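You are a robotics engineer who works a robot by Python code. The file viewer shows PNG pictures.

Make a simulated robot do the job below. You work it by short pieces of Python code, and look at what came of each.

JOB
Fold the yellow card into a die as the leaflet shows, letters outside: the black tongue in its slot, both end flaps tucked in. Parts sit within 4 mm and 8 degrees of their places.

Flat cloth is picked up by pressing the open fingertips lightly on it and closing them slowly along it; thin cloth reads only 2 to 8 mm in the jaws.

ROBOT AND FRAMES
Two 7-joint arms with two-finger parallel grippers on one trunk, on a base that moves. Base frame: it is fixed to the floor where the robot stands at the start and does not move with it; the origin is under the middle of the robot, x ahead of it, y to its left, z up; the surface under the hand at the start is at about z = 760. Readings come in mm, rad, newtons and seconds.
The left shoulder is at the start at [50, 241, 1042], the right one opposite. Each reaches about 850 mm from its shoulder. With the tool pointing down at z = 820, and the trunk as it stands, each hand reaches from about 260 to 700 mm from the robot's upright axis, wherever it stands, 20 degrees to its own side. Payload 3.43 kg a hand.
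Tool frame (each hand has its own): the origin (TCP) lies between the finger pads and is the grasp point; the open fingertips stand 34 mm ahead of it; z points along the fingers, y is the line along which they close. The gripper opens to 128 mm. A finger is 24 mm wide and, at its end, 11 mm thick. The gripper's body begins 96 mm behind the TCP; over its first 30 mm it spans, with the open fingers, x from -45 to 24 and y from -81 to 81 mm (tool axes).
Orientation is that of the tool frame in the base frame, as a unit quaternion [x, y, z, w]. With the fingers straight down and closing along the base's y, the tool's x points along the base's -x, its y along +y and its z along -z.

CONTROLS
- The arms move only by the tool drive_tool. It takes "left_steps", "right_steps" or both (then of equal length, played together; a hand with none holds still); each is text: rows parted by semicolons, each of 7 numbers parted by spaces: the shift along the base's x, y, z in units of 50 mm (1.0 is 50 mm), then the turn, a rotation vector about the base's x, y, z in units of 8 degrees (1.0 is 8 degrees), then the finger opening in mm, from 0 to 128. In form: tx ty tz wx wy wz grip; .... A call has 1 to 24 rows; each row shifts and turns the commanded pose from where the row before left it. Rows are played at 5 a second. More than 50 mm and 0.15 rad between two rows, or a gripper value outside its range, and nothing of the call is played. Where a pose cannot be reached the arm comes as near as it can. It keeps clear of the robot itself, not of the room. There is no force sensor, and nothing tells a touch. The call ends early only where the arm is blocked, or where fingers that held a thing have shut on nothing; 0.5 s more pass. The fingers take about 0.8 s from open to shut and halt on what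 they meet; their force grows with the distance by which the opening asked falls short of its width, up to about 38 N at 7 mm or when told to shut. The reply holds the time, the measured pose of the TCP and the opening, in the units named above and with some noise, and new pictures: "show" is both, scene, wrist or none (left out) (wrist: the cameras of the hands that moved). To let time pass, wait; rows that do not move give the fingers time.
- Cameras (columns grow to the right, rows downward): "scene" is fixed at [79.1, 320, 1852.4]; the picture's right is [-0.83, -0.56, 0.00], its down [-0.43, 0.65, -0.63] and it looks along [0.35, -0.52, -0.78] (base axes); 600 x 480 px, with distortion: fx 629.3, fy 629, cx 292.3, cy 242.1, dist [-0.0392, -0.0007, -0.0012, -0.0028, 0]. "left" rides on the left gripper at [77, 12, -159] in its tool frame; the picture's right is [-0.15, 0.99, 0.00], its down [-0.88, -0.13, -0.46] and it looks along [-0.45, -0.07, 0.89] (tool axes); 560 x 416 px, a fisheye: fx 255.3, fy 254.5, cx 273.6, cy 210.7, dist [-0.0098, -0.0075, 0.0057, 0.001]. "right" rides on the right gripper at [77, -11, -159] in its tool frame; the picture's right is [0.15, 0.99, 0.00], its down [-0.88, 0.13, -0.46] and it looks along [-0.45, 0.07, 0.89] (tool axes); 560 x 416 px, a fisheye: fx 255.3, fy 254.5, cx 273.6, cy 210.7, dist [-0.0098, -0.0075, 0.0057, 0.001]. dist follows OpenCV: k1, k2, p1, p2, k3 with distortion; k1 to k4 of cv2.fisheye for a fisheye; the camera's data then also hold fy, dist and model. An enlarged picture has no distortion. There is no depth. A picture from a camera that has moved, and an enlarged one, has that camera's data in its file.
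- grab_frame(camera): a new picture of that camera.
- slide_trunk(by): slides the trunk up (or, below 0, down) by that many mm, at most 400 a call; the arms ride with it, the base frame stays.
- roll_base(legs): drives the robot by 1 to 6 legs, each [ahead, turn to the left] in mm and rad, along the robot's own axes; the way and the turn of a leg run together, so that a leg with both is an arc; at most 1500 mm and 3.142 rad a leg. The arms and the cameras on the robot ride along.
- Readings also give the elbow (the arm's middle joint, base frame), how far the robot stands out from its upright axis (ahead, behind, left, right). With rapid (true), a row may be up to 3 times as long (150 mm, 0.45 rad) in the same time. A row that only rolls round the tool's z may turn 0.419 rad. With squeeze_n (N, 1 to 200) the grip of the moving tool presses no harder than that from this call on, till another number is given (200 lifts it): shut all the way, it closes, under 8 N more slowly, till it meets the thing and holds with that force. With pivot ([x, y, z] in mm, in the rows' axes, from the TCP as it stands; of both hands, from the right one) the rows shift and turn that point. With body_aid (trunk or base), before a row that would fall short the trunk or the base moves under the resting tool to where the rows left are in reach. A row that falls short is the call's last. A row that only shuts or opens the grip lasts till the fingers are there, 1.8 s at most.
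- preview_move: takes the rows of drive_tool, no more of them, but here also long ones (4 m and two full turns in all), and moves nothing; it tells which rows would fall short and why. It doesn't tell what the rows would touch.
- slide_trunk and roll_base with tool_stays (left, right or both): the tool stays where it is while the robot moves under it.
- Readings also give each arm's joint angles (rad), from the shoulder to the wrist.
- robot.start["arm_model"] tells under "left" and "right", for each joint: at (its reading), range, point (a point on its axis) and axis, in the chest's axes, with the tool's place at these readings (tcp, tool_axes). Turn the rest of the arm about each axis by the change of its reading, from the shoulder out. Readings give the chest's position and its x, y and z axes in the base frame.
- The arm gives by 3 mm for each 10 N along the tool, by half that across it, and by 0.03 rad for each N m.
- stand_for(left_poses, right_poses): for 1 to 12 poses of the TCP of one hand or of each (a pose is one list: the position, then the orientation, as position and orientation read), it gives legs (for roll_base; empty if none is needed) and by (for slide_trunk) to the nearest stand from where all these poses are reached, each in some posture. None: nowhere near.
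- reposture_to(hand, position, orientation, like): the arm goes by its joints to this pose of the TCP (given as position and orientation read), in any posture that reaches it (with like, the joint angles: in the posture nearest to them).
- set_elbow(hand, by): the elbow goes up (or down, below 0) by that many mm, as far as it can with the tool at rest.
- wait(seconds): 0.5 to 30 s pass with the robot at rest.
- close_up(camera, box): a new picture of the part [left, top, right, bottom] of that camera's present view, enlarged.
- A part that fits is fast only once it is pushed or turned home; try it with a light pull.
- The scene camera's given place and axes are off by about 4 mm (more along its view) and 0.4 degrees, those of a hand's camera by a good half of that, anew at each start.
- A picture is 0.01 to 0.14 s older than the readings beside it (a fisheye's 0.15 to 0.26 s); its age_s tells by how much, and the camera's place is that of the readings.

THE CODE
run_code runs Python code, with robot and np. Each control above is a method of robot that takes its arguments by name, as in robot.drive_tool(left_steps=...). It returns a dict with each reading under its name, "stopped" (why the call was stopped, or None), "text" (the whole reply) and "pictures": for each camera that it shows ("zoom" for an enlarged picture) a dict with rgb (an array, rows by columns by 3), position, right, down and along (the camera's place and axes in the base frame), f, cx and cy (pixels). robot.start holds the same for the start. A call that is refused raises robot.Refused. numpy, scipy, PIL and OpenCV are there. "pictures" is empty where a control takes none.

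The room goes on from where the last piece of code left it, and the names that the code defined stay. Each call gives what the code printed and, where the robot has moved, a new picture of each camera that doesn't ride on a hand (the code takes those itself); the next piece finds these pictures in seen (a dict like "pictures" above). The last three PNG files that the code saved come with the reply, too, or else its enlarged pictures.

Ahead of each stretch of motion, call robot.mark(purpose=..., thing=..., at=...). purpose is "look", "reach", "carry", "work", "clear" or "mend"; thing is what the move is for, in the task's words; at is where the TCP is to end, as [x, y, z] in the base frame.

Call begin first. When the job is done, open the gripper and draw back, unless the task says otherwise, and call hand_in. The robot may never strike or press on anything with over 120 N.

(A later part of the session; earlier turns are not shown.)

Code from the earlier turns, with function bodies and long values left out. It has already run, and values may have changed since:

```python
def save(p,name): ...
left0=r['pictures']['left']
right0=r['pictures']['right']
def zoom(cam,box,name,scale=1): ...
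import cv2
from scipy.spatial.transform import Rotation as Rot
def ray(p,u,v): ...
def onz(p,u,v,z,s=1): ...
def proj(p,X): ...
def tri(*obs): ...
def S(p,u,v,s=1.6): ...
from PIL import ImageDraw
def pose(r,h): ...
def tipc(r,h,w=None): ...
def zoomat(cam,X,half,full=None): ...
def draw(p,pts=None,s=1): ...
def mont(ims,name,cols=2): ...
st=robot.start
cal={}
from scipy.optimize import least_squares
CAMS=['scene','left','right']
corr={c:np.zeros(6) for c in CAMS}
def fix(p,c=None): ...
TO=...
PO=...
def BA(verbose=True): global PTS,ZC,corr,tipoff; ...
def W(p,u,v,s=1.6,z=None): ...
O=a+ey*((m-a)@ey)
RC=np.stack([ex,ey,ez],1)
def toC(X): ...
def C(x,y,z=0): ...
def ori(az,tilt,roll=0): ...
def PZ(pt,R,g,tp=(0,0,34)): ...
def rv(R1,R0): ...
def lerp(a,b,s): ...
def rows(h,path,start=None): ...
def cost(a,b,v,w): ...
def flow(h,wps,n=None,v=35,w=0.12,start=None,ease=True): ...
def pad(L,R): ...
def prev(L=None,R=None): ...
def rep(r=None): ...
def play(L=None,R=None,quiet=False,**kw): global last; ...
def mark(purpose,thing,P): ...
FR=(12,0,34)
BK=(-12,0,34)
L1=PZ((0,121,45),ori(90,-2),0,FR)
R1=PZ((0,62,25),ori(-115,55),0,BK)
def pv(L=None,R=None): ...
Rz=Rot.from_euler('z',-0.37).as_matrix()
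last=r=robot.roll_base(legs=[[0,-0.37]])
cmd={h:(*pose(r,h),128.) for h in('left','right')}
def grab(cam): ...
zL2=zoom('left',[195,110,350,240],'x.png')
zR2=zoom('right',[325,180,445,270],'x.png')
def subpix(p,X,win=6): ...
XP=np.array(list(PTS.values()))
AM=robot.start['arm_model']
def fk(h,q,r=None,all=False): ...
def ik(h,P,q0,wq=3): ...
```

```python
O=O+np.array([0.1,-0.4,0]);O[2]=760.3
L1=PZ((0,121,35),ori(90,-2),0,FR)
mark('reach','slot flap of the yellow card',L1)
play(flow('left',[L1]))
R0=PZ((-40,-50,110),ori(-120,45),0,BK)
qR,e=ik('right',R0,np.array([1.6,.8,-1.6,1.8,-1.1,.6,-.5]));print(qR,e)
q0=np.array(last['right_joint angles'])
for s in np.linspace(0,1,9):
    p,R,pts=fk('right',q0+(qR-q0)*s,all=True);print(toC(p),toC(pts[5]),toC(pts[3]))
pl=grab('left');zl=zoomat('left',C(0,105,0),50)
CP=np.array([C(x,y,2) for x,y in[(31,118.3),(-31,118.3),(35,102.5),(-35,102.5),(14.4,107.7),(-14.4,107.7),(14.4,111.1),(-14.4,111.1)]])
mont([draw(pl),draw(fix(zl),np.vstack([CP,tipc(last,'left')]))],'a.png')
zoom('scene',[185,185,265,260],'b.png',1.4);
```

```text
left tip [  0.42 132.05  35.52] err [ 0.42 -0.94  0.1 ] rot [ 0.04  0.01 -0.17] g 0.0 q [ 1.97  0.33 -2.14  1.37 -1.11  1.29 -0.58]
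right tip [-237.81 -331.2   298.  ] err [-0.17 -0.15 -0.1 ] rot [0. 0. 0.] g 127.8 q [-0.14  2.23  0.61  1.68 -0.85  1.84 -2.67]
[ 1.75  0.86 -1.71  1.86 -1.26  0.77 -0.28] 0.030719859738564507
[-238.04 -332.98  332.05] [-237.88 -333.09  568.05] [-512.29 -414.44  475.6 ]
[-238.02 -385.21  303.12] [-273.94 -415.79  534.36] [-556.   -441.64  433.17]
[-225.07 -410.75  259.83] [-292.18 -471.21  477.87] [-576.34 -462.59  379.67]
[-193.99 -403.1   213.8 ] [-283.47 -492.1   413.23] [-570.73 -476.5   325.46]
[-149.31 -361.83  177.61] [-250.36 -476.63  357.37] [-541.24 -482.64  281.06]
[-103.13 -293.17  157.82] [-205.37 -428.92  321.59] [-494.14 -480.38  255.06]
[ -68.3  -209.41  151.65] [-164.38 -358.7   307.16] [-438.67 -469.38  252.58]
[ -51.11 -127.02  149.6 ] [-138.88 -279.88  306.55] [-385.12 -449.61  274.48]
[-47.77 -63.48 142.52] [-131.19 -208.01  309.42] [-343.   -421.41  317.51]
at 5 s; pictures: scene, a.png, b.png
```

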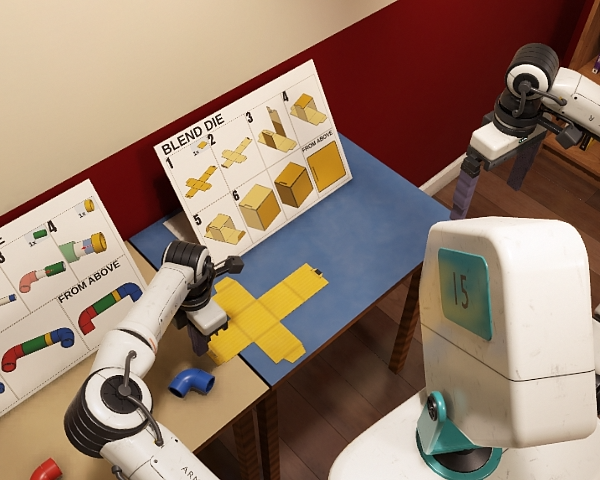

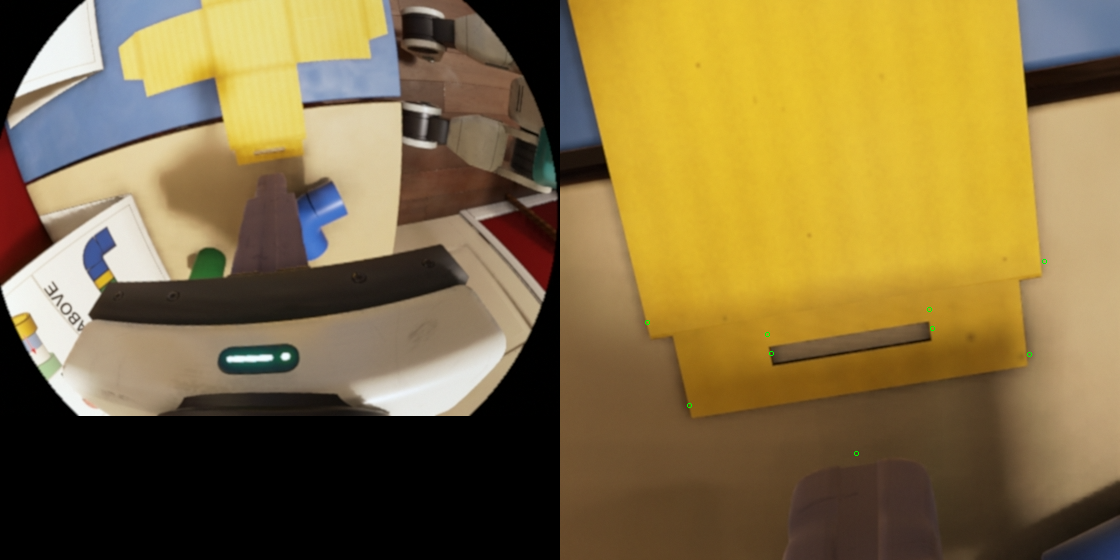

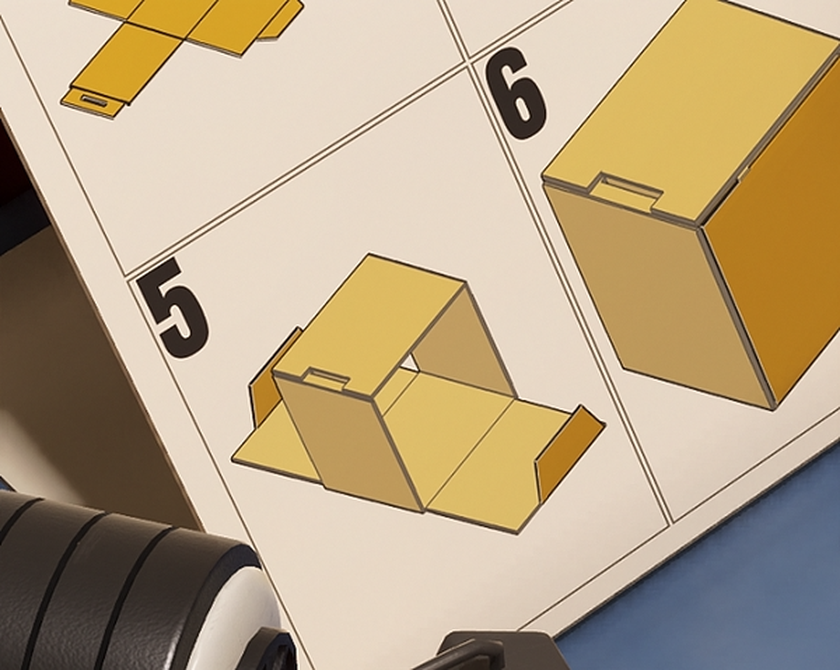

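```python
mark('reach','slot wall of the yellow card',R0)
last=r=robot.reposture_to(hand='right',position=list(R0[0]),orientation=list(Rot.from_matrix(R0[1]).as_quat()),like=list(qR));print(r['text'])
cmd['right']=(R0[0],R0[1],128.);rep()
for az,t,y in [(-115,50,55),(-115,55,55),(-115,60,55),(-130,45,55),(-130,50,55),(-130,55,55),(-140,50,55),(-150,50,55),(-90,55,55),(-90,60,55),(-90,65,55)]:
    print(az,t,y,pv([L1,PZ((0,121,0),ori(90,-2),0,FR),PZ((0,92,8),ori(90,-2),0,FR),PZ((0,20,8),ori(90,-2),0,FR)],[PZ((0,y,25),ori(az,t),0,BK),PZ((0,y,0),ori(az,t),0,BK)])[:150])
zl3=zoomat('left',C(0,60,0),140);zr3=zoomat('right',C(0,40,0),140)
XP=np.array(list(PTS.values()))
mont([draw(fix(zl3),XP,1.6),draw(fix(zr3),XP,1.6)],'b.png')
```

```text
t: 9.7
left_position: [540.9, -76.2, 829.5]
left_orientation: [-0.615, 0.789, 0.011, 0.014]
left_gripper_width: 0.0
left_joint angles: [1.976, 0.323, -2.145, 1.367, -1.101, 1.286, -0.586]
left_elbow: [424.7, 179.0, 1148.6]
right_position: [448.2, -253.2, 903.0]
right_orientation: [0.85, 0.362, 0.353, -0.149]
right_gripper_width: 127.8
right_joint angles: [1.716, 0.871, -1.667, 1.862, -1.288, 0.792, -0.269]
right_elbow: [75.6, -531.1, 1071.2]
trunk travel left (down, up): [-213.0, 188.0]
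robot x, y, heading: [0.7, 1.9, -0.376]
stands out: [600.0, 280.0, 398.0, 529.0]
chest position: [-0.4, -1.4, 1042.1]
chest axes: [[0.9311, -0.3649, -0.0003], [0.3649, 0.9311, 0.0], [0.0002, -0.0001, 1.0]]
left tip [  0.37 131.83  35.22] err [ 0.37 -1.16 -0.2 ] rot [ 0.04  0.01 -0.24] g 0.0 q [ 1.98  0.32 -2.15  1.37 -1.1   1.29 -0.59]
right tip [-35.04 -42.65 118.68] err [0.72 0.   0.19] rot [-0.02 -0.14 -0.03] g 127.8 q [ 1.72  0.87 -1.67  1.86 -1.29  0.79 -0.27]
-115 50 55 every row is in reach
-115 55 55 every row is in reach
-115 60 55 every row is in reach
-130 45 55 every row is in reach
-130 50 55 every row is in reach
-130 55 55 every row is in reach
-140 50 55 every row is in reach
-150 50 55 every row is in reach
-90 55 55 every row is in reach
-90 60 55 every row is in reach
-90 65 55 every row is in reach
at 10 s; pictures: scene, b.png
```

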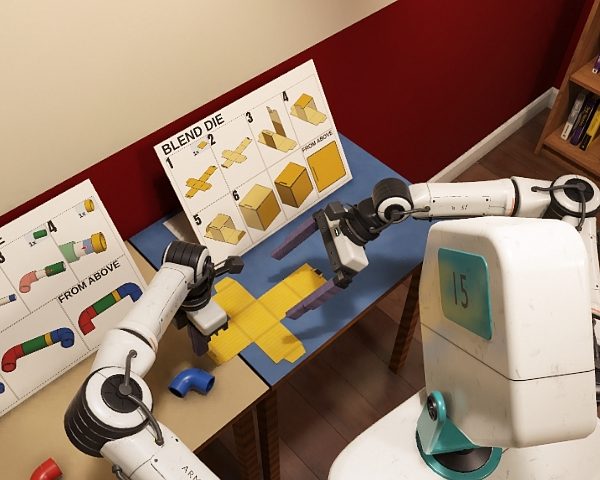

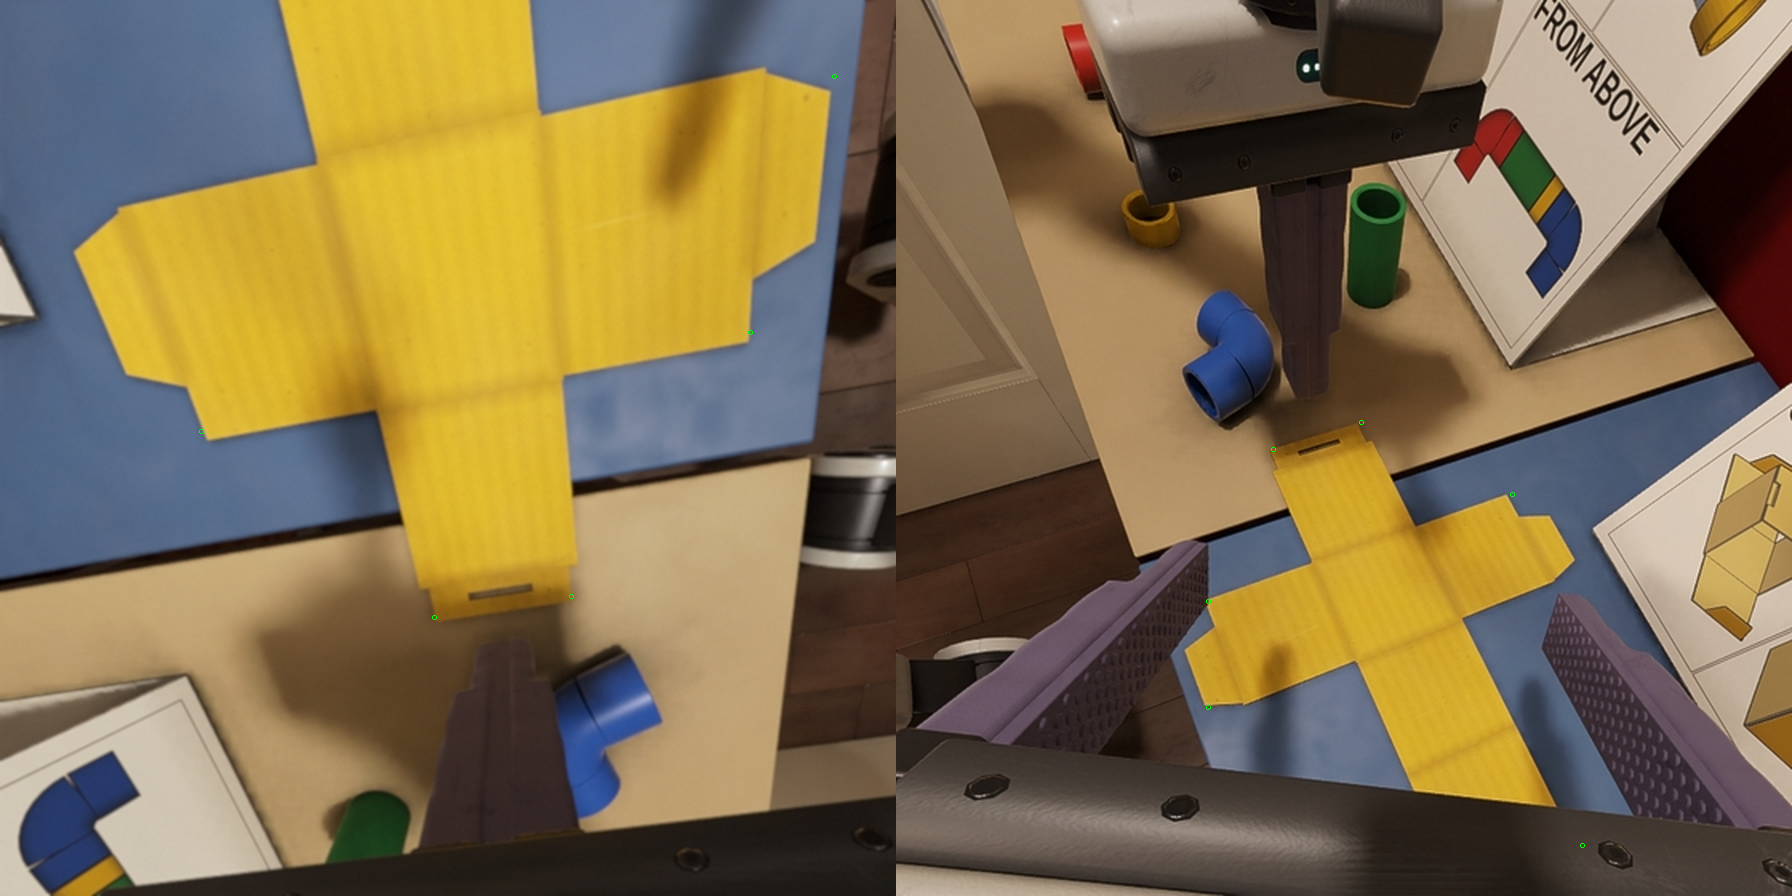

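```python
from scipy.ndimage import map_coordinates,gaussian_filter
OUT={'lidF':((35,-175),(35,-155),(16,-175)),'lidN':((-35,-175),(-35,-155),(-16,-175)),
'nS':((-102.6,33.4),(-82,33.4),(-102.6,17)),'fS':((102.6,33.4),(82,33.4),(102.6,17)),
'nfK':((-122.5,-25.7),(-122.5,-5),(-103.3,-32.4)),'ffK':((122.5,-25.7),(122.5,-5),(103.3,-32.4)),
'nfS':((-122.5,8.8),(-122.5,-12),(-103,15.8)),'ffS':((122.5,8.8),(122.5,-12),(103,15.8)),
'sfF':((30.9,118.3),(30.9,104),(10,118.3)),'sfN':((-30.9,118.3),(-30.9,104),(-10,118.3))}
def corner(cam,X,A,B,full,half=None):
    half=half or (25 if cam=='scene' else 40)
    p=zoomat(cam,X,half,fix(full));q=fix(p)
    g=p['rgb'].astype(float);g=gaussian_filter((g[...,0]+g[...,1])/2-1.5*g[...,2],1.0)
    x,a,b=proj(q,[X,A,B]);ls=[];rs=[]
    for it in range(2):
        ls=[];rs=[]
        for e in(a,b):
            d=(e-x)/np.linalg.norm(e-x);n=np.array([-d[1],d[0]]);ts=np.arange(-35,35,.25) if it==0 else np.arange(-10,10,.25);P=[]
            for s in np.linspace(.3 if it==0 else .15,.75 if it==0 else .9,25):
                c=x+(e-x)*s;pp=c+ts[:,None]*n;v=map_coordinates(g,[pp[:,1],pp[:,0]],order=1,mode='nearest')
                k=np.argmax(np.abs(gaussian_filter(v,4,order=1)));P.append(pp[k])
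            l=cv2.fitLine(np.array(P,np.float32),cv2.DIST_HUBER,0,.01,.01)[:,0];nn=np.array([-l[1],l[0]]);ls.append((nn,nn@l[2:]));rs.append(np.median(np.abs(np.array(P)@nn-nn@l[2:]))+10*abs(nn@d))
        c=np.linalg.solve([ls[0][0],ls[1][0]],[ls[0][1],ls[1][1]]);a=a+c-x;b=b+c-x;x=c
    return p,x[0],x[1],max(rs)
def corners(cam,names,show=None):
    full=grab(cam);o={};ims=[]
    for n in names:
        try: p,u,v,e=corner(cam,*[C(*k,2) for k in OUT[n]],full)
        except Exception as ex: print(n,ex);continue
        if e<1.2:o[n]=(p,u,v)
        im=draw(p);d=ImageDraw.Draw(im);d.ellipse([u-3,v-3,u+3,v+3],outline=(255,0,0));im=im.crop((int(u)-90,int(v)-90,int(u)+90,int(v)+90));ImageDraw.Draw(im).text((2,2),'%s %.1f'%(n,e));ims.append(im)
    if show: mont(ims,show,5)
    return o
oS=corners('scene',list(OUT),'a.png');oL=corners('left',list(OUT)[2:],'b.png');oR=corners('right',list(OUT)[2:],'c.png')
for n in OUT: print(n,OUT[n][0],[toC(onz(fix(o[n][0]),*o[n][1:],O[2]+2))[:2] if n in o else None for o in(oS,oL,oR)])
```

```text
lidF (35, -175) [array([  35.06, -175.13]), None, None]
lidN (-35, -175) [array([ -30.21, -174.93]), None, None]
nS (-102.6, 33.4) [array([-102.77,   33.95]), array([-101.82,   36.21]), array([-104.3 ,   34.86])]
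fS (102.6, 33.4) [array([102.63,  31.54]), array([101.36,  36.33]), array([98.36, 34.42])]
nfK (-122.5, -25.7) [array([-122.98,  -25.37]), array([-121.59,  -22.61]), array([-124.11,  -23.96])]
ffK (122.5, -25.7) [array([122.63, -26.02]), array([121.24, -22.43]), array([118.03, -24.25])]
nfS (-122.5, 8.8) [array([-122.88,    9.51]), array([-121.6 ,   11.72]), array([-124.09,   10.63])]
ffS (122.5, 8.8) [array([122.56,   8.92]), array([121.15,  11.96]), array([118.04,  10.06])]
sfF (30.9, 118.3) [None, array([ 30.41, 120.33]), array([ 27.85, 118.38])]
sfN (-30.9, 118.3) [array([-30.79, 118.3 ]), array([-30.94, 120.25]), array([-33.58, 118.62])]
at 10 s; pictures: a.png, b.png, c.png
```

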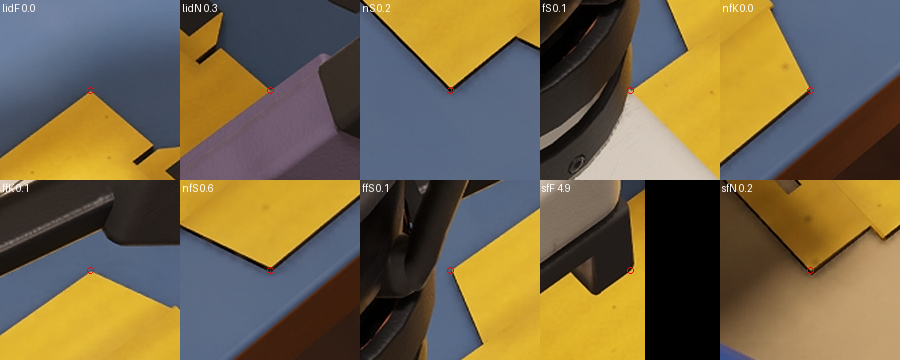

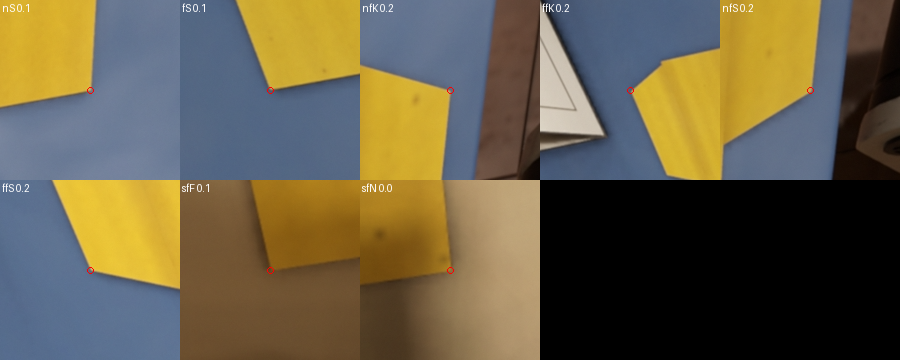

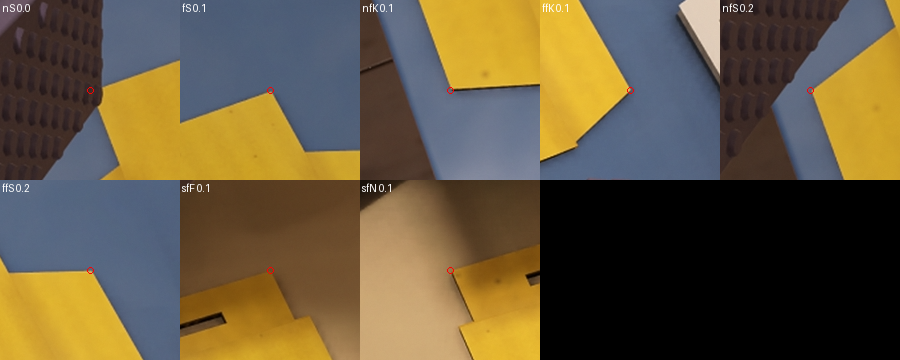

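```python
for k in('lidN','fS'): oS.pop(k)
for o in(oS,oL,oR):
    for n in o: PO.setdefault(n,[]).append(o[n])
FLAT=set(PO)
def BA2(sp=0.7,sr=0.1,sf=0.003,apply=False):
    global corr,PTS,tipoff,ZC
    names=list(PO)
    key=lambda p:(p['cam'],)+tuple(np.round(p.get('raw',p)['position']))
    ks=sorted({key(p) for n in names for p,u,v in PO[n] if p['cam']!='scene'})
    X0=np.concatenate([tri(*[(fix(p),u,v) for p,u,v in PO[n]])[0] for n in names]);nb=24+len(X0)
    x0=np.concatenate([np.concatenate([corr[c] for c in CAMS]),[0.7,0,761,0,0,0],X0,np.zeros(6*len(ks))])
    def cr(p,u,v):
        p=p.get('raw',p);M=np.stack([p['right'],p['down'],p['along']],1);U,_,Vt=np.linalg.svd(M)
        return CAMS.index(p['cam']),np.array(p['position']),U@Vt,np.array([(u-p['cx'])/p['f'],(v-p['cy'])/p['f'],1]),(ks.index(key(p)) if key(p) in ks else -1)
    T=[(cr(p,u,v),pose(r,h),r[h+'_gripper_width'],sx,sy,p['cam']==h) for p,u,v,r,h,sx,sy in TO]
    Q=[(i,cr(*o)) for i,n in enumerate(names) for o in PO[n]]
    def res(x):
        Rc=Rot.from_rotvec(np.radians(x[:18].reshape(3,6)[:,3:])).as_matrix();N=x[nb:].reshape(-1,6);Rn=Rot.from_rotvec(np.radians(N[:,3:])).as_matrix()
        def rr(c,nu):
            ci,o,M,d,k=c;o=o+M@x[6*ci:6*ci+3];d=M@Rc[ci]@(d*[1,1,1+x[21+ci]])
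            if nu and k>=0:o=o+N[k,:3];d=Rn[k]@d
            return o,d/np.linalg.norm(d)
        out=[x[:18]/([4,4,6,.4,.4,.4]+[2,2,3,.23,.23,.23]*2),[(x[18]-.6)/.6,x[19]/.5],x[21:24]/sf,(N/([sp]*3+[sr]*3)).ravel()]
        for c,(t,R),w,sx,sy,own in T:
            o,d=rr(c,False);out.append(np.cross(d,t+R@[sx*11.9,sy*(w/2+x[18]),34+x[19]]-o)/(0.15 if own else 0.8))
        for i,c in Q:
            o,d=rr(c,True);X=x[24+3*i:27+3*i];out.append(np.cross(d,X-o)/(0.15 if c[0]==0 else 0.0006*np.linalg.norm(X-o)))
        out.append([(x[26+3*i]-x[20])/.1 for i,n in enumerate(names) if n in FLAT])
        return np.concatenate(out)
    s=least_squares(res,x0,x_scale='jac');x=s.x;sd=np.sqrt(np.diag(np.linalg.inv(s.jac.T@s.jac)))
    print(x[:18].reshape(3,6),'tip',x[18:20],'Z',x[20].round(2),sd[20].round(2),'f%',x[21:24]*100,'chi2',(s.fun**2).sum().round(1),len(s.fun))
    for k,n in zip(ks,x[nb:].reshape(-1,6)):print(k[0],np.array(k[1:]),n)
    if apply:
        corr={k:x[6*i:6*i+6] for i,k in enumerate(CAMS)};tipoff=x[18:20];ZC=x[20];PTS={n:x[24+3*i:27+3*i] for i,n in enumerate(names)}
BA2(sf=0.005);BA2(sf=1e-5,apply=True)
for n in PTS: print(n,toC(PTS[n]))
T=tipc(last,'left')
zc=[zoomat(c,T.mean(0),25) for c in('left','right')]
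mont([draw(fix(z),T) for z in zc],'a.png')
```

```text
[[ 2.27 -4.08  1.49 -0.18  0.26  0.03]
 [-0.01  0.93 -1.27  0.28  0.03  0.21]
 [-0.8  -1.23 -0.69  0.08  0.08  0.11]] tip [ 1.3  -0.04] Z 760.92 1.03 f% [-0.09  0.07 -0.12] chi2 70.4 276
left [ 337. -139. 1259.] [-0.37  0.29 -0.14  0.03  0.1   0.1 ]
left [ 364.   -7. 1259.] [ 0.45  0.26 -0.27  0.1  -0.04 -0.02]
left [ 511. -152.  986.] [-0.6  -0.5  -0.11 -0.05  0.01 -0.05]
right [ 124. -450. 1252.] [ 0.12 -0.04  0.   -0.08  0.02  0.05]
right [ 280. -374. 1252.] [-0.18  0.21 -0.25  0.    0.02  0.03]
right [ 398. -287. 1068.] [ 0.06 -1.02  1.01 -0.1  -0.1  -0.04]
[[ 2.43 -4.3   0.41 -0.19  0.25  0.03]
 [-0.06  0.93 -1.06  0.28  0.04  0.21]
 [-0.87 -1.23 -0.92  0.08  0.1   0.11]] tip [ 1.29 -0.03] Z 760.87 1.02 f% [-0.  0. -0.] chi2 70.8 276
left [ 337. -139. 1259.] [-0.32  0.25 -0.28  0.02  0.1   0.1 ]
left [ 364.   -7. 1259.] [ 0.49  0.23 -0.34  0.1  -0.04 -0.01]
left [ 511. -152.  986.] [-0.59 -0.47 -0.09 -0.05  0.01 -0.05]
right [ 124. -450. 1252.] [ 0.1  -0.04  0.04 -0.08  0.01  0.05]
right [ 280. -374. 1252.] [-0.24  0.18 -0.15  0.01  0.01  0.03]
right [ 398. -287. 1068.] [ 0.02 -1.01  1.07 -0.09 -0.1  -0.04]
lidF [  34.15 -174.12    0.56]
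lidN [ -35.91 -174.09    0.57]
nS [-103.49   34.78    0.59]
nfK [-123.63  -24.59    0.58]
fS [101.84  34.72   0.59]
sfF [ 30.3  119.71   0.58]
sfN [-31.65 119.66   0.61]
ffK [121.93 -24.62   0.57]
nfS [-123.66   10.26    0.54]
ffS [121.9   10.25   0.55]
at 10 s; pictures: a.png
```

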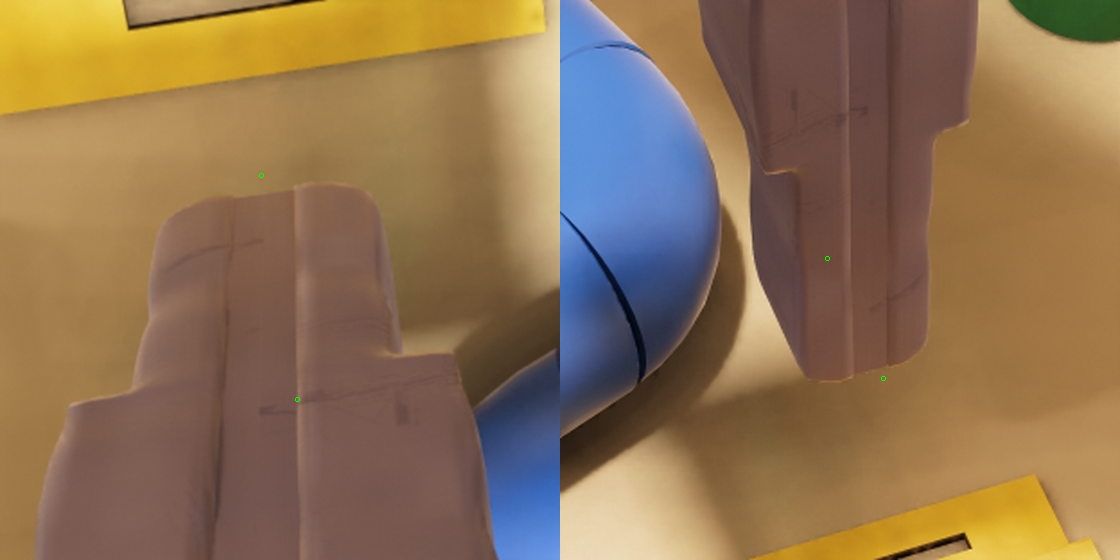

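```python
def camtool(p,r,h):
    t,R=pose(r,h);return (p['position']-t)@R,p['right']@R*100,p['along']@R*100
print(camtool(left0,st,'left'));pl=grab('left');print(camtool(pl,last,'left'))
print(camtool(right0,st,'right'));pr=grab('right');print(camtool(pr,last,'right'))
print(camtool(zc[0],last,'left'),zc[0]['f'],zc[0]['cx'],zc[0]['cy'])
for p in cal['left']: print(camtool(p,st,'left'),p['f'],p['cx'],p['cy'])
def intool(p,u,v,r,h,z=34):
    o,d=ray(fix(p),u,v);t,R=pose(r,h);o=(o-t)@R;d=d@R;return o+d*(z-o[2])/d[2]
for p,u,v,r,h,sx,sy in TO[:8]: print(intool(p,u,v,r,h))
print(intool(cal['left'][0],232,202,st,'left'),intool(cal['left'][1],298,194,st,'left'))
print(intool(zc[0],234,198,last,'left'),intool(zc[0],296,188,last,'left'))
mont([draw(left0,None,1.5),draw(pl,None,1.5)],'a.png')
```

```text
(array([  76.98,   11.75, -159.  ]), array([-14.7 ,  98.91,   0.15]), array([-45.16,  -6.85,  88.96]))
(array([  74.91,   11.  , -158.96]), array([-14.5 ,  98.94,  -0.16]), array([-45.03,  -6.46,  89.05]))
(array([  76.48,   -9.43, -160.32]), array([14.71, 98.91,  0.24]), array([-45.14,   6.49,  88.99]))
(array([  75.18,  -11.85, -158.56]), array([14.42, 98.96,  0.22]), array([-45.3 ,   6.4 ,  88.92]))
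(array([  74.91,   11.  , -158.96]), array([-14.5 ,  98.94,  -0.16]), array([-45.03,  -6.46,  89.05])) 2089.0 284.7 494.1
(array([  76.98,   11.75, -159.  ]), array([-14.7 ,  98.91,   0.15]), array([-45.16,  -6.85,  88.96])) 1816.6 844.5 379.1
(array([  76.98,   11.75, -159.  ]), array([-14.7 ,  98.91,   0.15]), array([-45.16,  -6.85,  88.96])) 1763.5 -288.4 537.1
[-11.89 -65.33  34.  ]
[ 11.83 -65.22  34.  ]
[-11.94  65.3   34.  ]
[11.99 65.27 34.  ]
[-12.08 -65.27  34.  ]
[ 11.89 -65.21  34.  ]
[-11.76  65.24  34.  ]
[11.89 65.26 34.  ]
[ 12.12 -68.79  34.  ] [12.05 68.73 34.  ]
[10.12 -2.98 34.  ] [10.23  3.13 34.  ]
at 10 s; pictures: a.png
```

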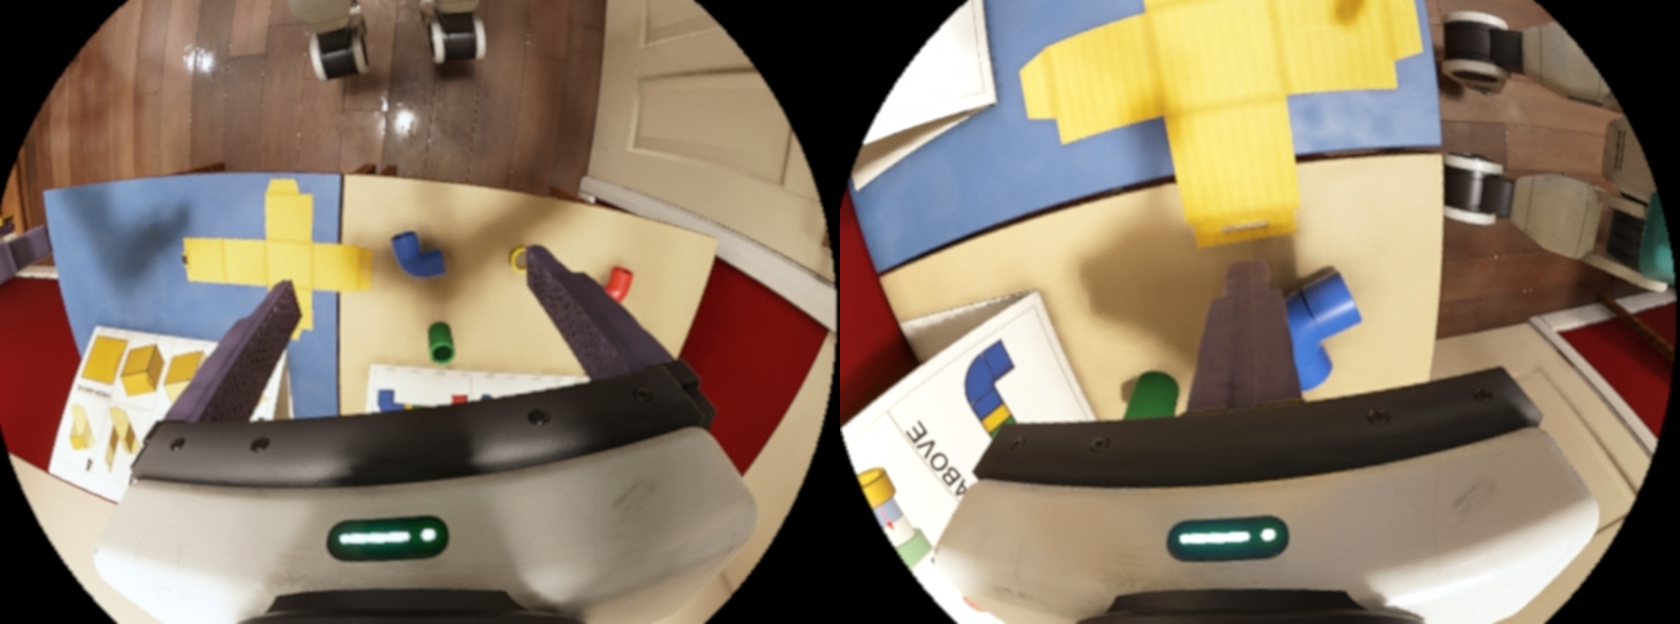

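```python
ST=[('left',left0,st),('right',right0,st),('left',pl,last),('right',pr,last)]
def camM(p):
    M=np.stack([p['right'],p['down'],p['along']],1);U,_,Vt=np.linalg.svd(M);return np.array(p['position'],float),U@Vt
K0={}
for h,p,r in ST[:2]:
    o,M=camM(p);t,R=pose(r,h);K0[h]=((t-o)@M,M.T@R)
TO2=[(p,u,v,{'left':left0,'right':right0}[h],h,(sx*11.9,sy*64,34),sy) for p,u,v,r,h,sx,sy in TO]+[(zc[0],265,193,pl,'left',(12,0,34),0),(zc[1],311,372,pl,'left',(12,0,34),0)]
def BA3(sp=0.1,sr=0.02,apply=False):
    global corr,PTS,ZC,KT
    names=list(PO)
    key=lambda p:(p['cam'],)+tuple(np.round(p.get('raw',p)['position']))
    ks=sorted({key(p) for n in names for p,u,v in PO[n] if p['cam']!='scene'})
    X0=np.concatenate([tri(*[(fix(p),u,v) for p,u,v in PO[n]])[0] for n in names]);nb=32+len(X0)
    x0=np.concatenate([np.concatenate([corr[c] for c in CAMS]),[0.7,761],np.zeros(12),X0,np.zeros(6*len(ks))])
    def cr(p,u,v):
        p=p.get('raw',p)
        return (CAMS.index(p['cam']),*camM(p),np.array([(u-p['cx'])/p['f'],(v-p['cy'])/p['f'],1]),(ks.index(key(p)) if key(p) in ks else -1))
    T=[(cr(p,u,v),camM(ph),h,np.array(tp,float),sy,p['cam']==h) for p,u,v,ph,h,tp,sy in TO2]
    Q=[(i,cr(*o)) for i,n in enumerate(names) for o in PO[n]];SS=[(h,camM(p),pose(r,h)) for h,p,r in ST]
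    def Kof(x): return {h:(K0[h][0]+x[20+6*i:23+6*i],K0[h][1]@Rot.from_rotvec(np.radians(x[23+6*i:26+6*i])).as_matrix()) for i,h in enumerate(CAMS[1:])}
    def res(x):
        Rc=Rot.from_rotvec(np.radians(x[:18].reshape(3,6)[:,3:])).as_matrix();N=x[nb:].reshape(-1,6);Rn=Rot.from_rotvec(np.radians(N[:,3:])).as_matrix();K=Kof(x)
        def rr(c,nu):
            ci,o,M,d,k=c;o=o+M@x[6*ci:6*ci+3];d=M@Rc[ci]@d
            if nu and k>=0:o=o+N[k,:3];d=Rn[k]@d
            return o,d/np.linalg.norm(d)
        def tp_(h,oM):
            ci=CAMS.index(h);o,M=oM;o=o+M@x[6*ci:6*ci+3];M=M@Rc[ci];return o+M@K[h][0],M@K[h][1]
        out=[x[:18]/([4,4,6,.4,.4,.4]+[2,2,3,.23,.23,.23]*2),[(x[18]-.6)/.6]]
        for h,oM,(t,R) in SS:
            t2,R2=tp_(h,oM);out+=[(t2-t)/1.,np.degrees(rv(R2,R))/.15]
        for c,oM,h,tp,sy,own in T:
            t,R=tp_(h,oM);o,d=rr(c,False);out.append(np.cross(d,t+R@(tp+[0,sy*x[18],0])-o)/(0.15 if own else 0.25))
        for i,c in Q:
            o,d=rr(c,True);X=x[32+3*i:35+3*i];out.append(np.cross(d,X-o)/(0.15 if c[0]==0 else 0.0006*np.linalg.norm(X-o)))
        out.append([(x[34+3*i]-x[19])/.1 for i,n in enumerate(names) if n in FLAT])
        return np.concatenate(out)
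    s=least_squares(res,x0,x_scale='jac');x=s.x;sd=np.sqrt(np.diag(np.linalg.inv(s.jac.T@s.jac)))
    print(x[:18].reshape(3,6),'dy',x[18].round(2),'Z',x[19].round(2),sd[19].round(2),'chi2',(s.fun**2).sum().round(1),len(s.fun));print(x[20:32],sd[20:32])
    if apply:
        corr={k:x[6*i:6*i+6] for i,k in enumerate(CAMS)};ZC=x[19];PTS={n:x[32+3*i:35+3*i] for i,n in enumerate(names)};KT=Kof(x)
BA3(0.7,0.1);BA3(apply=True)
for n in PTS: print(n,toC(PTS[n]))
def true(h):
    o,M=camM(fix(grab(h)));return o+M@KT[h][0],M@KT[h][1]
for h in('left','right'):
    t,R=true(h);print(h,toC(t+R@[0,0,34]),np.degrees(rv(R,cmd[h][1]))@RC)
rep()
```

```text
[[ 3.2  -0.63  2.94 -0.    0.23 -0.01]
 [ 0.26 -0.52 -0.65  0.04  0.    0.2 ]
 [ 0.4  -1.51 -1.25  0.01  0.1   0.07]] dy 1.01 Z 1846.01 114.96 chi2 28.7 266
[-0.01  0.15  0.31  0.2  -0.07 -0.16  0.57  1.63  0.21  0.15  0.02 -0.11] [0.17 0.17 0.78 0.19 0.23 0.09 0.2  0.15 0.79 0.19 0.2  0.1 ]
[[ 3.2  -0.63  2.94 -0.    0.23 -0.01]
 [ 0.26 -0.52 -0.65  0.04  0.    0.2 ]
 [ 0.4  -1.51 -1.25  0.01  0.1   0.07]] dy 1.01 Z 1846.01 114.96 chi2 28.7 266
[-0.01  0.15  0.31  0.2  -0.07 -0.16  0.57  1.63  0.21  0.15  0.02 -0.11] [0.17 0.17 0.78 0.19 0.23 0.09 0.2  0.15 0.79 0.19 0.2  0.1 ]
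lidF [-541.09  398.06 1085.71]
lidN [-541.38  398.06 1085.71]
nS [-541.66  398.92 1085.71]
nfK [-541.74  398.68 1085.71]
fS [-540.82  398.92 1085.71]
sfF [-541.11  399.27 1085.71]
sfN [-541.37  399.27 1085.71]
ffK [-540.73  398.68 1085.71]
nfS [-541.74  398.82 1085.71]
ffS [-540.73  398.82 1085.71]
left [  0.03 133.11  35.15] [-0.    0.09 -0.14]
right [-36.35 -42.19 117.47] [-0.03 -0.06 -0.08]
left tip [  0.37 131.83  35.22] err [ 0.37 -1.16 -0.2 ] rot [ 0.04  0.01 -0.24] g 0.0 q [ 1.98  0.32 -2.15  1.37 -1.1   1.29 -0.59]
right tip [-35.04 -42.65 118.68] err [0.72 0.   0.19] rot [-0.02 -0.14 -0.03] g 127.8 q [ 1.72  0.87 -1.67  1.86 -1.29  0.79 -0.27]
at 10 s; pictures: none, as the robot has not moved
```

```python
def BA3(sp=0.1,sr=0.02,apply=False):
    global corr,PTS,ZC,KT
    names=list(PO)
    key=lambda p:(p['cam'],)+tuple(np.round(p.get('raw',p)['position']))
    ks=sorted({key(p) for n in names for p,u,v in PO[n] if p['cam']!='scene'})
    X0=np.concatenate([tri(*[(fix(p),u,v) for p,u,v in PO[n]])[0] for n in names]);nb=32+len(X0)
    x0=np.concatenate([np.concatenate([corr[c] for c in CAMS]),[0.7,761],np.zeros(12),X0,np.zeros(6*len(ks))])
    def cr(p,u,v):
        p=p.get('raw',p)
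        return (CAMS.index(p['cam']),*camM(p),np.array([(u-p['cx'])/p['f'],(v-p['cy'])/p['f'],1]),(ks.index(key(p)) if key(p) in ks else -1))
    T=[(cr(p,u,v),camM(ph),h,np.array(tp,float),sy,p['cam']==h) for p,u,v,ph,h,tp,sy in TO2]
    Q=[(i,cr(*o)) for i,n in enumerate(names) for o in PO[n]];SS=[(h,camM(p),pose(r,h)) for h,p,r in ST]
    def Kof(x): return {h:(K0[h][0]+x[20+6*i:23+6*i],K0[h][1]@Rot.from_rotvec(np.radians(x[23+6*i:26+6*i])).as_matrix()) for i,h in enumerate(CAMS[1:])}
    def res(x):
        Rc=Rot.from_rotvec(np.radians(x[:18].reshape(3,6)[:,3:])).as_matrix();N=x[nb:].reshape(-1,6);Rn=Rot.from_rotvec(np.radians(N[:,3:])).as_matrix();K=Kof(x)
        def rr(c,nu):
            ci,o,M,d,k=c;o=o+M@x[6*ci:6*ci+3];d=M@Rc[ci]@d
            if nu and k>=0:o=o+N[k,:3];d=Rn[k]@d
            return o,d/np.linalg.norm(d)
        def tp_(h,oM):
            ci=CAMS.index(h);o,M=oM;o=o+M@x[6*ci:6*ci+3];M=M@Rc[ci];return o+M@K[h][0],M@K[h][1]
        out=[x[:18]/([4,4,6,.4,.4,.4]+[2,2,3,.23,.23,.23]*2),[(x[18]-.6)/.6],(N/([sp]*3+[sr]*3)).ravel()]
        for h,oM,(t,R) in SS:
            t2,R2=tp_(h,oM);out+=[(t2-t)/1.,np.degrees(rv(R2,R))/.15]
        for c,oM,h,tp,sy,own in T:
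            t,R=tp_(h,oM);o,d=rr(c,False);out.append(np.cross(d,t+R@(tp+[0,sy*x[18],0])-o)/(0.15 if own else 0.25))
        for i,c in Q:
            o,d=rr(c,True);X=x[32+3*i:35+3*i];out.append(np.cross(d,X-o)/(0.15 if c[0]==0 else 0.0006*np.linalg.norm(X-o)))
        out.append([(x[34+3*i]-x[19])/.1 for i,n in enumerate(names) if n in FLAT])
        return np.concatenate(out)
    s=least_squares(res,x0,x_scale='jac');x=s.x;sd=np.sqrt(np.diag(np.linalg.inv(s.jac.T@s.jac)))
    print(x[:18].reshape(3,6),'dy',x[18].round(2),'Z',x[19].round(2),sd[19].round(2),'chi2',(s.fun**2).sum().round(1),len(s.fun));print(x[20:32],sd[20:32])
    if apply:
        corr={k:x[6*i:6*i+6] for i,k in enumerate(CAMS)};ZC=x[19];PTS={n:x[32+3*i:35+3*i] for i,n in enumerate(names)};KT=Kof(x)
BA3(0.7,0.1);BA3(apply=True)
for n in PTS: print(n,toC(PTS[n]))
for h in('left','right'):
    t,R=true(h);print(h,toC(t+R@[0,0,34]),np.degrees(rv(R,cmd[h][1]))@RC)
```

```text
[[ 3.75 -3.34  0.31 -0.15  0.19 -0.02]
 [ 0.55  0.61 -0.93  0.29  0.04  0.13]
 [ 0.77 -1.46 -1.75  0.01  0.01 -0.01]] dy 1.15 Z 760.92 0.99 chi2 73.6 302
[ 0.   -0.02  0.68  0.25 -0.32 -0.13  0.47  1.58  0.71  0.04  0.03 -0.12] [0.13 0.12 0.65 0.13 0.15 0.07 0.15 0.12 0.64 0.13 0.14 0.08]
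[[ 4.75 -3.55  1.14 -0.19  0.11 -0.1 ]
 [ 0.36  0.42 -0.23  0.35  0.15  0.05]
 [ 1.71 -0.94 -1.13  0.09 -0.11 -0.1 ]] dy 1.01 Z 760.15 0.6 chi2 132.6 302
[ 0.04  0.01  0.15  0.32 -0.36 -0.08  0.34  1.58  0.37 -0.11 -0.02 -0.17] [0.12 0.1  0.5  0.11 0.11 0.07 0.14 0.11 0.49 0.11 0.12 0.07]
lidF [  34.7  -173.4    -0.16]
lidN [ -35.39 -173.55   -0.13]
nS [-103.57   35.01   -0.13]
nfK [-123.52  -24.42   -0.15]
fS [101.69  35.62  -0.14]
sfF [ 29.88 120.34  -0.15]
sfN [-32.05 120.09  -0.11]
ffK [121.95 -23.57  -0.16]
nfS [-123.65   10.39   -0.2 ]
ffS [121.79  11.27  -0.17]
left [ -0.54 133.17  34.87] [-0.01  0.08 -0.02]
right [-35.99 -42.56 117.18] [-0.07 -0.13  0.02]
at 10 s; pictures: none, as the robot has not moved
```

```python
BA3(0.45,0.07,apply=True)
A=np.array([OUT[n][0] for n in PTS]);B=np.array([PTS[n][:2] for n in PTS])
def fit2d(A,B):
    a=A-A.mean(0);b=B-B.mean(0);th=np.arctan2((a[:,0]*b[:,1]-a[:,1]*b[:,0]).sum(),(a*b).sum());R=Rot.from_euler('z',th).as_matrix()
    return B.mean(0)-R[:2,:2]@A.mean(0),R
o2,RC=fit2d(A,B);O=np.array([*o2,ZC-2]);print(O,np.degrees(np.arctan2(RC[1,0],RC[0,0])))
for n in PTS: OUT[n]=(tuple(toC(PTS[n])[:2]),)+OUT[n][1:];print(n,toC(PTS[n]))
from scipy.spatial import cKDTree
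def boxp(x,y,z,s=6):
    g=np.stack(np.meshgrid(*[np.linspace(a,b,max(2,int(abs(b-a)/s)+1)) for a,b in(x,y,z)],indexing='ij'),-1);m=np.ones(g.shape[:3],bool);m[1:-1,1:-1,1:-1]=False;return g[m]
def handp(h,P):
    w=P[2]/2;cy=12 if h=='left' else -11;L=[]
    for s in(-1,1): L+=[boxp((-12,12),(s*w,s*(w+11)),(0,34),3),boxp((-12,12),(s*w,s*(w+18)),(-96,0),4)]
    nf=sum(map(len,L))
    L+=[boxp((-45,24),(-83,83),(-126,-96)),boxp((-45,35),(-86,86),(-180,-126)),boxp((-42,42),(-42,42),(-280,-180))]
    L+=[boxp((-22,22),(-22,22),(-32,3))@Rot.from_euler('y',-27,degrees=True).as_matrix().T+[77,cy,-159],boxp((30,90),(cy-15,cy+15),(-215,-175))]
    return np.vstack(L)@P[1].T+P[0],nf
def clear(PL,PR):
    a,na=handp('left',PL);b,nb=handp('right',PR);d,i=cKDTree(b).query(a);k=np.argmin(d)
    d2=min(d[na:].min(),cKDTree(b[nb:]).query(a)[0].min())
    return dict(all=d[k].round(),body=d2.round(),zL=(a[na:,2].min()-O[2]).round(),zR=(b[nb:,2].min()-O[2]).round())
for az,t,y in [(-115,50,55),(-115,55,55),(-115,60,55),(-130,45,55),(-130,50,55),(-130,55,55),(-140,50,55),(-90,55,55),(-90,60,55),(-90,65,55)]:
    print(az,t,y,clear(PZ((0,92,8),ori(90,-2),0,FR),PZ((-5,y,2),ori(az,t),0,BK)))
def where(h,names,tp=(0,0,34),show=None):
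    o=corners(h,names,show);X=np.array([C(*OUT[n][0],2) for n in o]);D=np.array([ray(fix(p),u,v)[1] for p,u,v in o.values()])
    c,M=camM(fix(grab(h)))
    def f(x):
        d=D@Rot.from_rotvec(np.radians(x[3:])).as_matrix().T;return np.concatenate([(np.cross(d,X-c-x[:3])/.15).ravel(),x[:3]/3,x[3:]/.15])
    s=least_squares(f,np.zeros(6),loss='soft_l1');x=s.x;M=Rot.from_rotvec(np.radians(x[3:])).as_matrix()@M;c=c+x[:3]
    t,R=c+M@KT[h][0],M@KT[h][1];e=(t+R@np.array(tp)-cmd[h][0]-cmd[h][1]@np.array(tp))@RC
    print(h,'pt',toC(t+R@np.array(tp)),'minus cmd',e,'shift',x[:3]@RC,x[3:]@RC,'n',len(o),'res',np.abs(s.fun[:-6]).max().round(1));return e
where('left',list(OUT)[2:],FR);where('right',list(OUT)[2:],BK)
```

```text
[[ 4.02 -3.65 -0.03 -0.17  0.17 -0.03]
 [ 0.53  0.72 -0.98  0.31  0.07  0.12]
 [ 0.9  -1.32 -1.85  0.03 -0.01 -0.03]] dy 1.17 Z 760.84 0.85 chi2 81.0 302
[ 0.02 -0.04  0.74  0.27 -0.34 -0.12  0.45  1.56  0.81  0.02  0.02 -0.13] [0.12 0.12 0.61 0.12 0.13 0.07 0.15 0.12 0.6  0.13 0.14 0.07]
[ 508.63 -201.16  758.84] -13.813048126099046
lidF [  35.07 -175.39    1.99]
lidN [ -35.04 -175.35    2.01]
nS [-102.73   33.53    2.01]
nfK [-122.85  -25.87    2.  ]
fS [102.69  33.52   2.02]
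sfF [ 31.07 118.51   2.  ]
sfN [-30.9  118.44   2.04]
ffK [122.82 -25.83   2.  ]
nfS [-122.89    8.98    1.96]
ffS [122.77   9.05   1.98]
-115 50 55 {'all': np.float64(3.0), 'body': np.float64(3.0), 'zL': np.float64(138.0), 'zR': np.float64(60.0)}
-115 55 55 {'all': np.float64(20.0), 'body': np.float64(20.0), 'zL': np.float64(138.0), 'zR': np.float64(50.0)}
-115 60 55 {'all': np.float64(21.0), 'body': np.float64(38.0), 'zL': np.float64(138.0), 'zR': np.float64(38.0)}
-130 45 55 {'all': np.float64(1.0), 'body': np.float64(1.0), 'zL': np.float64(138.0), 'zR': np.float64(71.0)}
-130 50 55 {'all': np.float64(8.0), 'body': np.float64(8.0), 'zL': np.float64(138.0), 'zR': np.float64(60.0)}
-130 55 55 {'all': np.float64(19.0), 'body': np.float64(23.0), 'zL': np.float64(138.0), 'zR': np.float64(50.0)}
-140 50 55 {'all': np.float64(17.0), 'body': np.float64(17.0), 'zL': np.float64(138.0), 'zR': np.float64(60.0)}
-90 55 55 {'all': np.float64(23.0), 'body': np.float64(26.0), 'zL': np.float64(138.0), 'zR': np.float64(50.0)}
-90 60 55 {'all': np.float64(25.0), 'body': np.float64(44.0), 'zL': np.float64(138.0), 'zR': np.float64(38.0)}
-90 65 55 {'all': np.float64(26.0), 'body': np.float64(62.0), 'zL': np.float64(138.0), 'zR': np.float64(27.0)}
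left pt [  0.55 119.55  36.33] minus cmd [-0.57  0.11 -0.12] shift [-0.34 -0.17  0.14] [-0.03 -0.05 -0.05] n 8 res 0.8
right pt [-39.71 -51.32 111.21] minus cmd [-0.6   0.2  -0.25] shift [-0.34  0.3   0.85] [-0.12 -0.07 -0.07] n 8 res 1.0
at 10 s; pictures: 178_zoom.png, 179_zoom.png, 180_zoom.png
```

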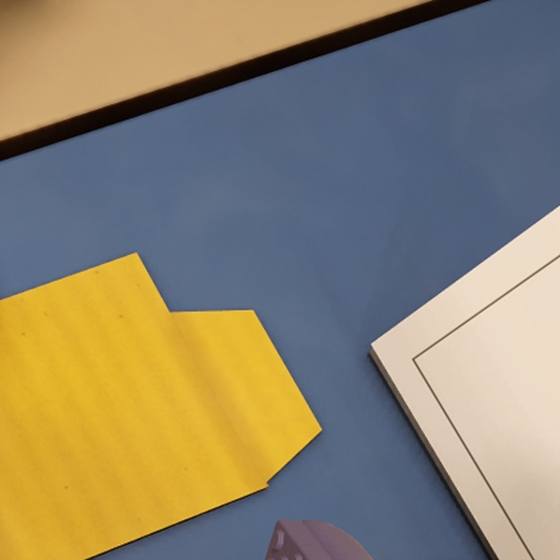

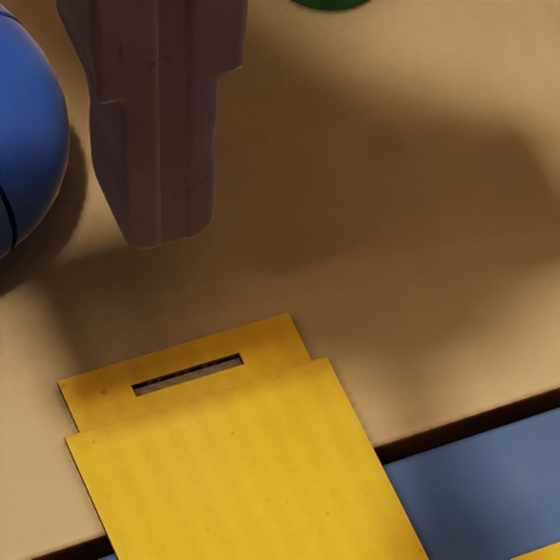

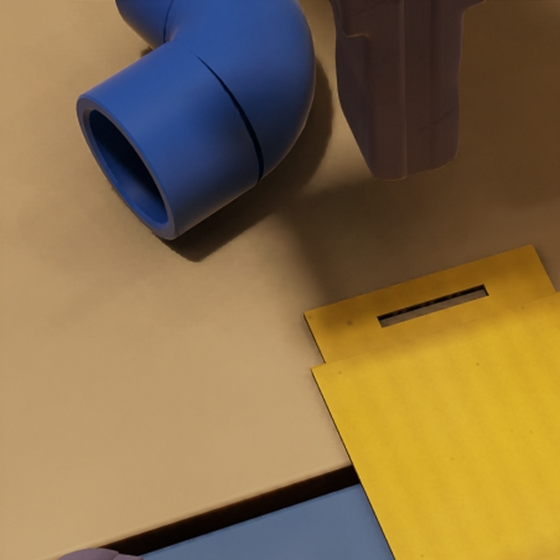

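```python
RH=ori(-92,60);LV=ori(90,-2)
Rp=flow('right',[PZ((0,56,16),RH,0,BK)],v=25)
Rp+=flow('right',[PZ((0,60,5),RH,0,BK),PZ((0,60,-0.2),RH,0,BK)],n=4,start=Rp[-1])
Lp=flow('left',[PZ((0,120.8,0.2),LV,0,FR)],n=len(Rp))
print(pv(Lp,Rp))
mark('reach','slot wall and slot flap',Rp[-1])
play(Lp,Rp)
where('left',['nS','fS','nfS','ffS','sfF','sfN'],FR,'b.png');where('right',['nS','fS','sfF','sfN'],BK,'c.png')
def views(X,hl=45,hr=45,hs=25,pts=None,name='a.png',cams=('left','right','scene')):
    global V
    V={c:fix(zoomat(c,X,{'left':hl,'right':hr,'scene':hs}[c],fix(grab(c)))) for c in cams}
    mont([draw(V[c],pts) for c in cams],name,len(cams))
views(C(0,105,5))
```

```text
every row is in reach
left tip [ -1.18 132.95   1.78] err [-1.18  0.16  1.16] rot [-0.03 -0.08 -0.32] g 0.0 q [ 1.92  0.33 -2.17  1.38 -1.15  1.22 -0.56]
right tip [ 0.93 67.59 12.48] err [0.72 1.59 2.29] rot [ 0.43 -0.14  0.04] g 0.1 q [ 1.21  0.42 -1.38  1.14 -0.87  0.99 -1.34]
left pt [ -1.11 121.06   0.77] minus cmd [-1.11  0.26  0.57] shift [-0.24  1.56 -0.53] [ 0.    0.09 -0.02] n 6 res 0.8
right pt [-0.85 60.52  1.28] minus cmd [-0.85  0.52  1.48] shift [-0.69 -0.31 -1.49] [-0.21  0.03 -0.07] n 4 res 0.7
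at 12 s; pictures: scene, b.png, c.png, a.png
```

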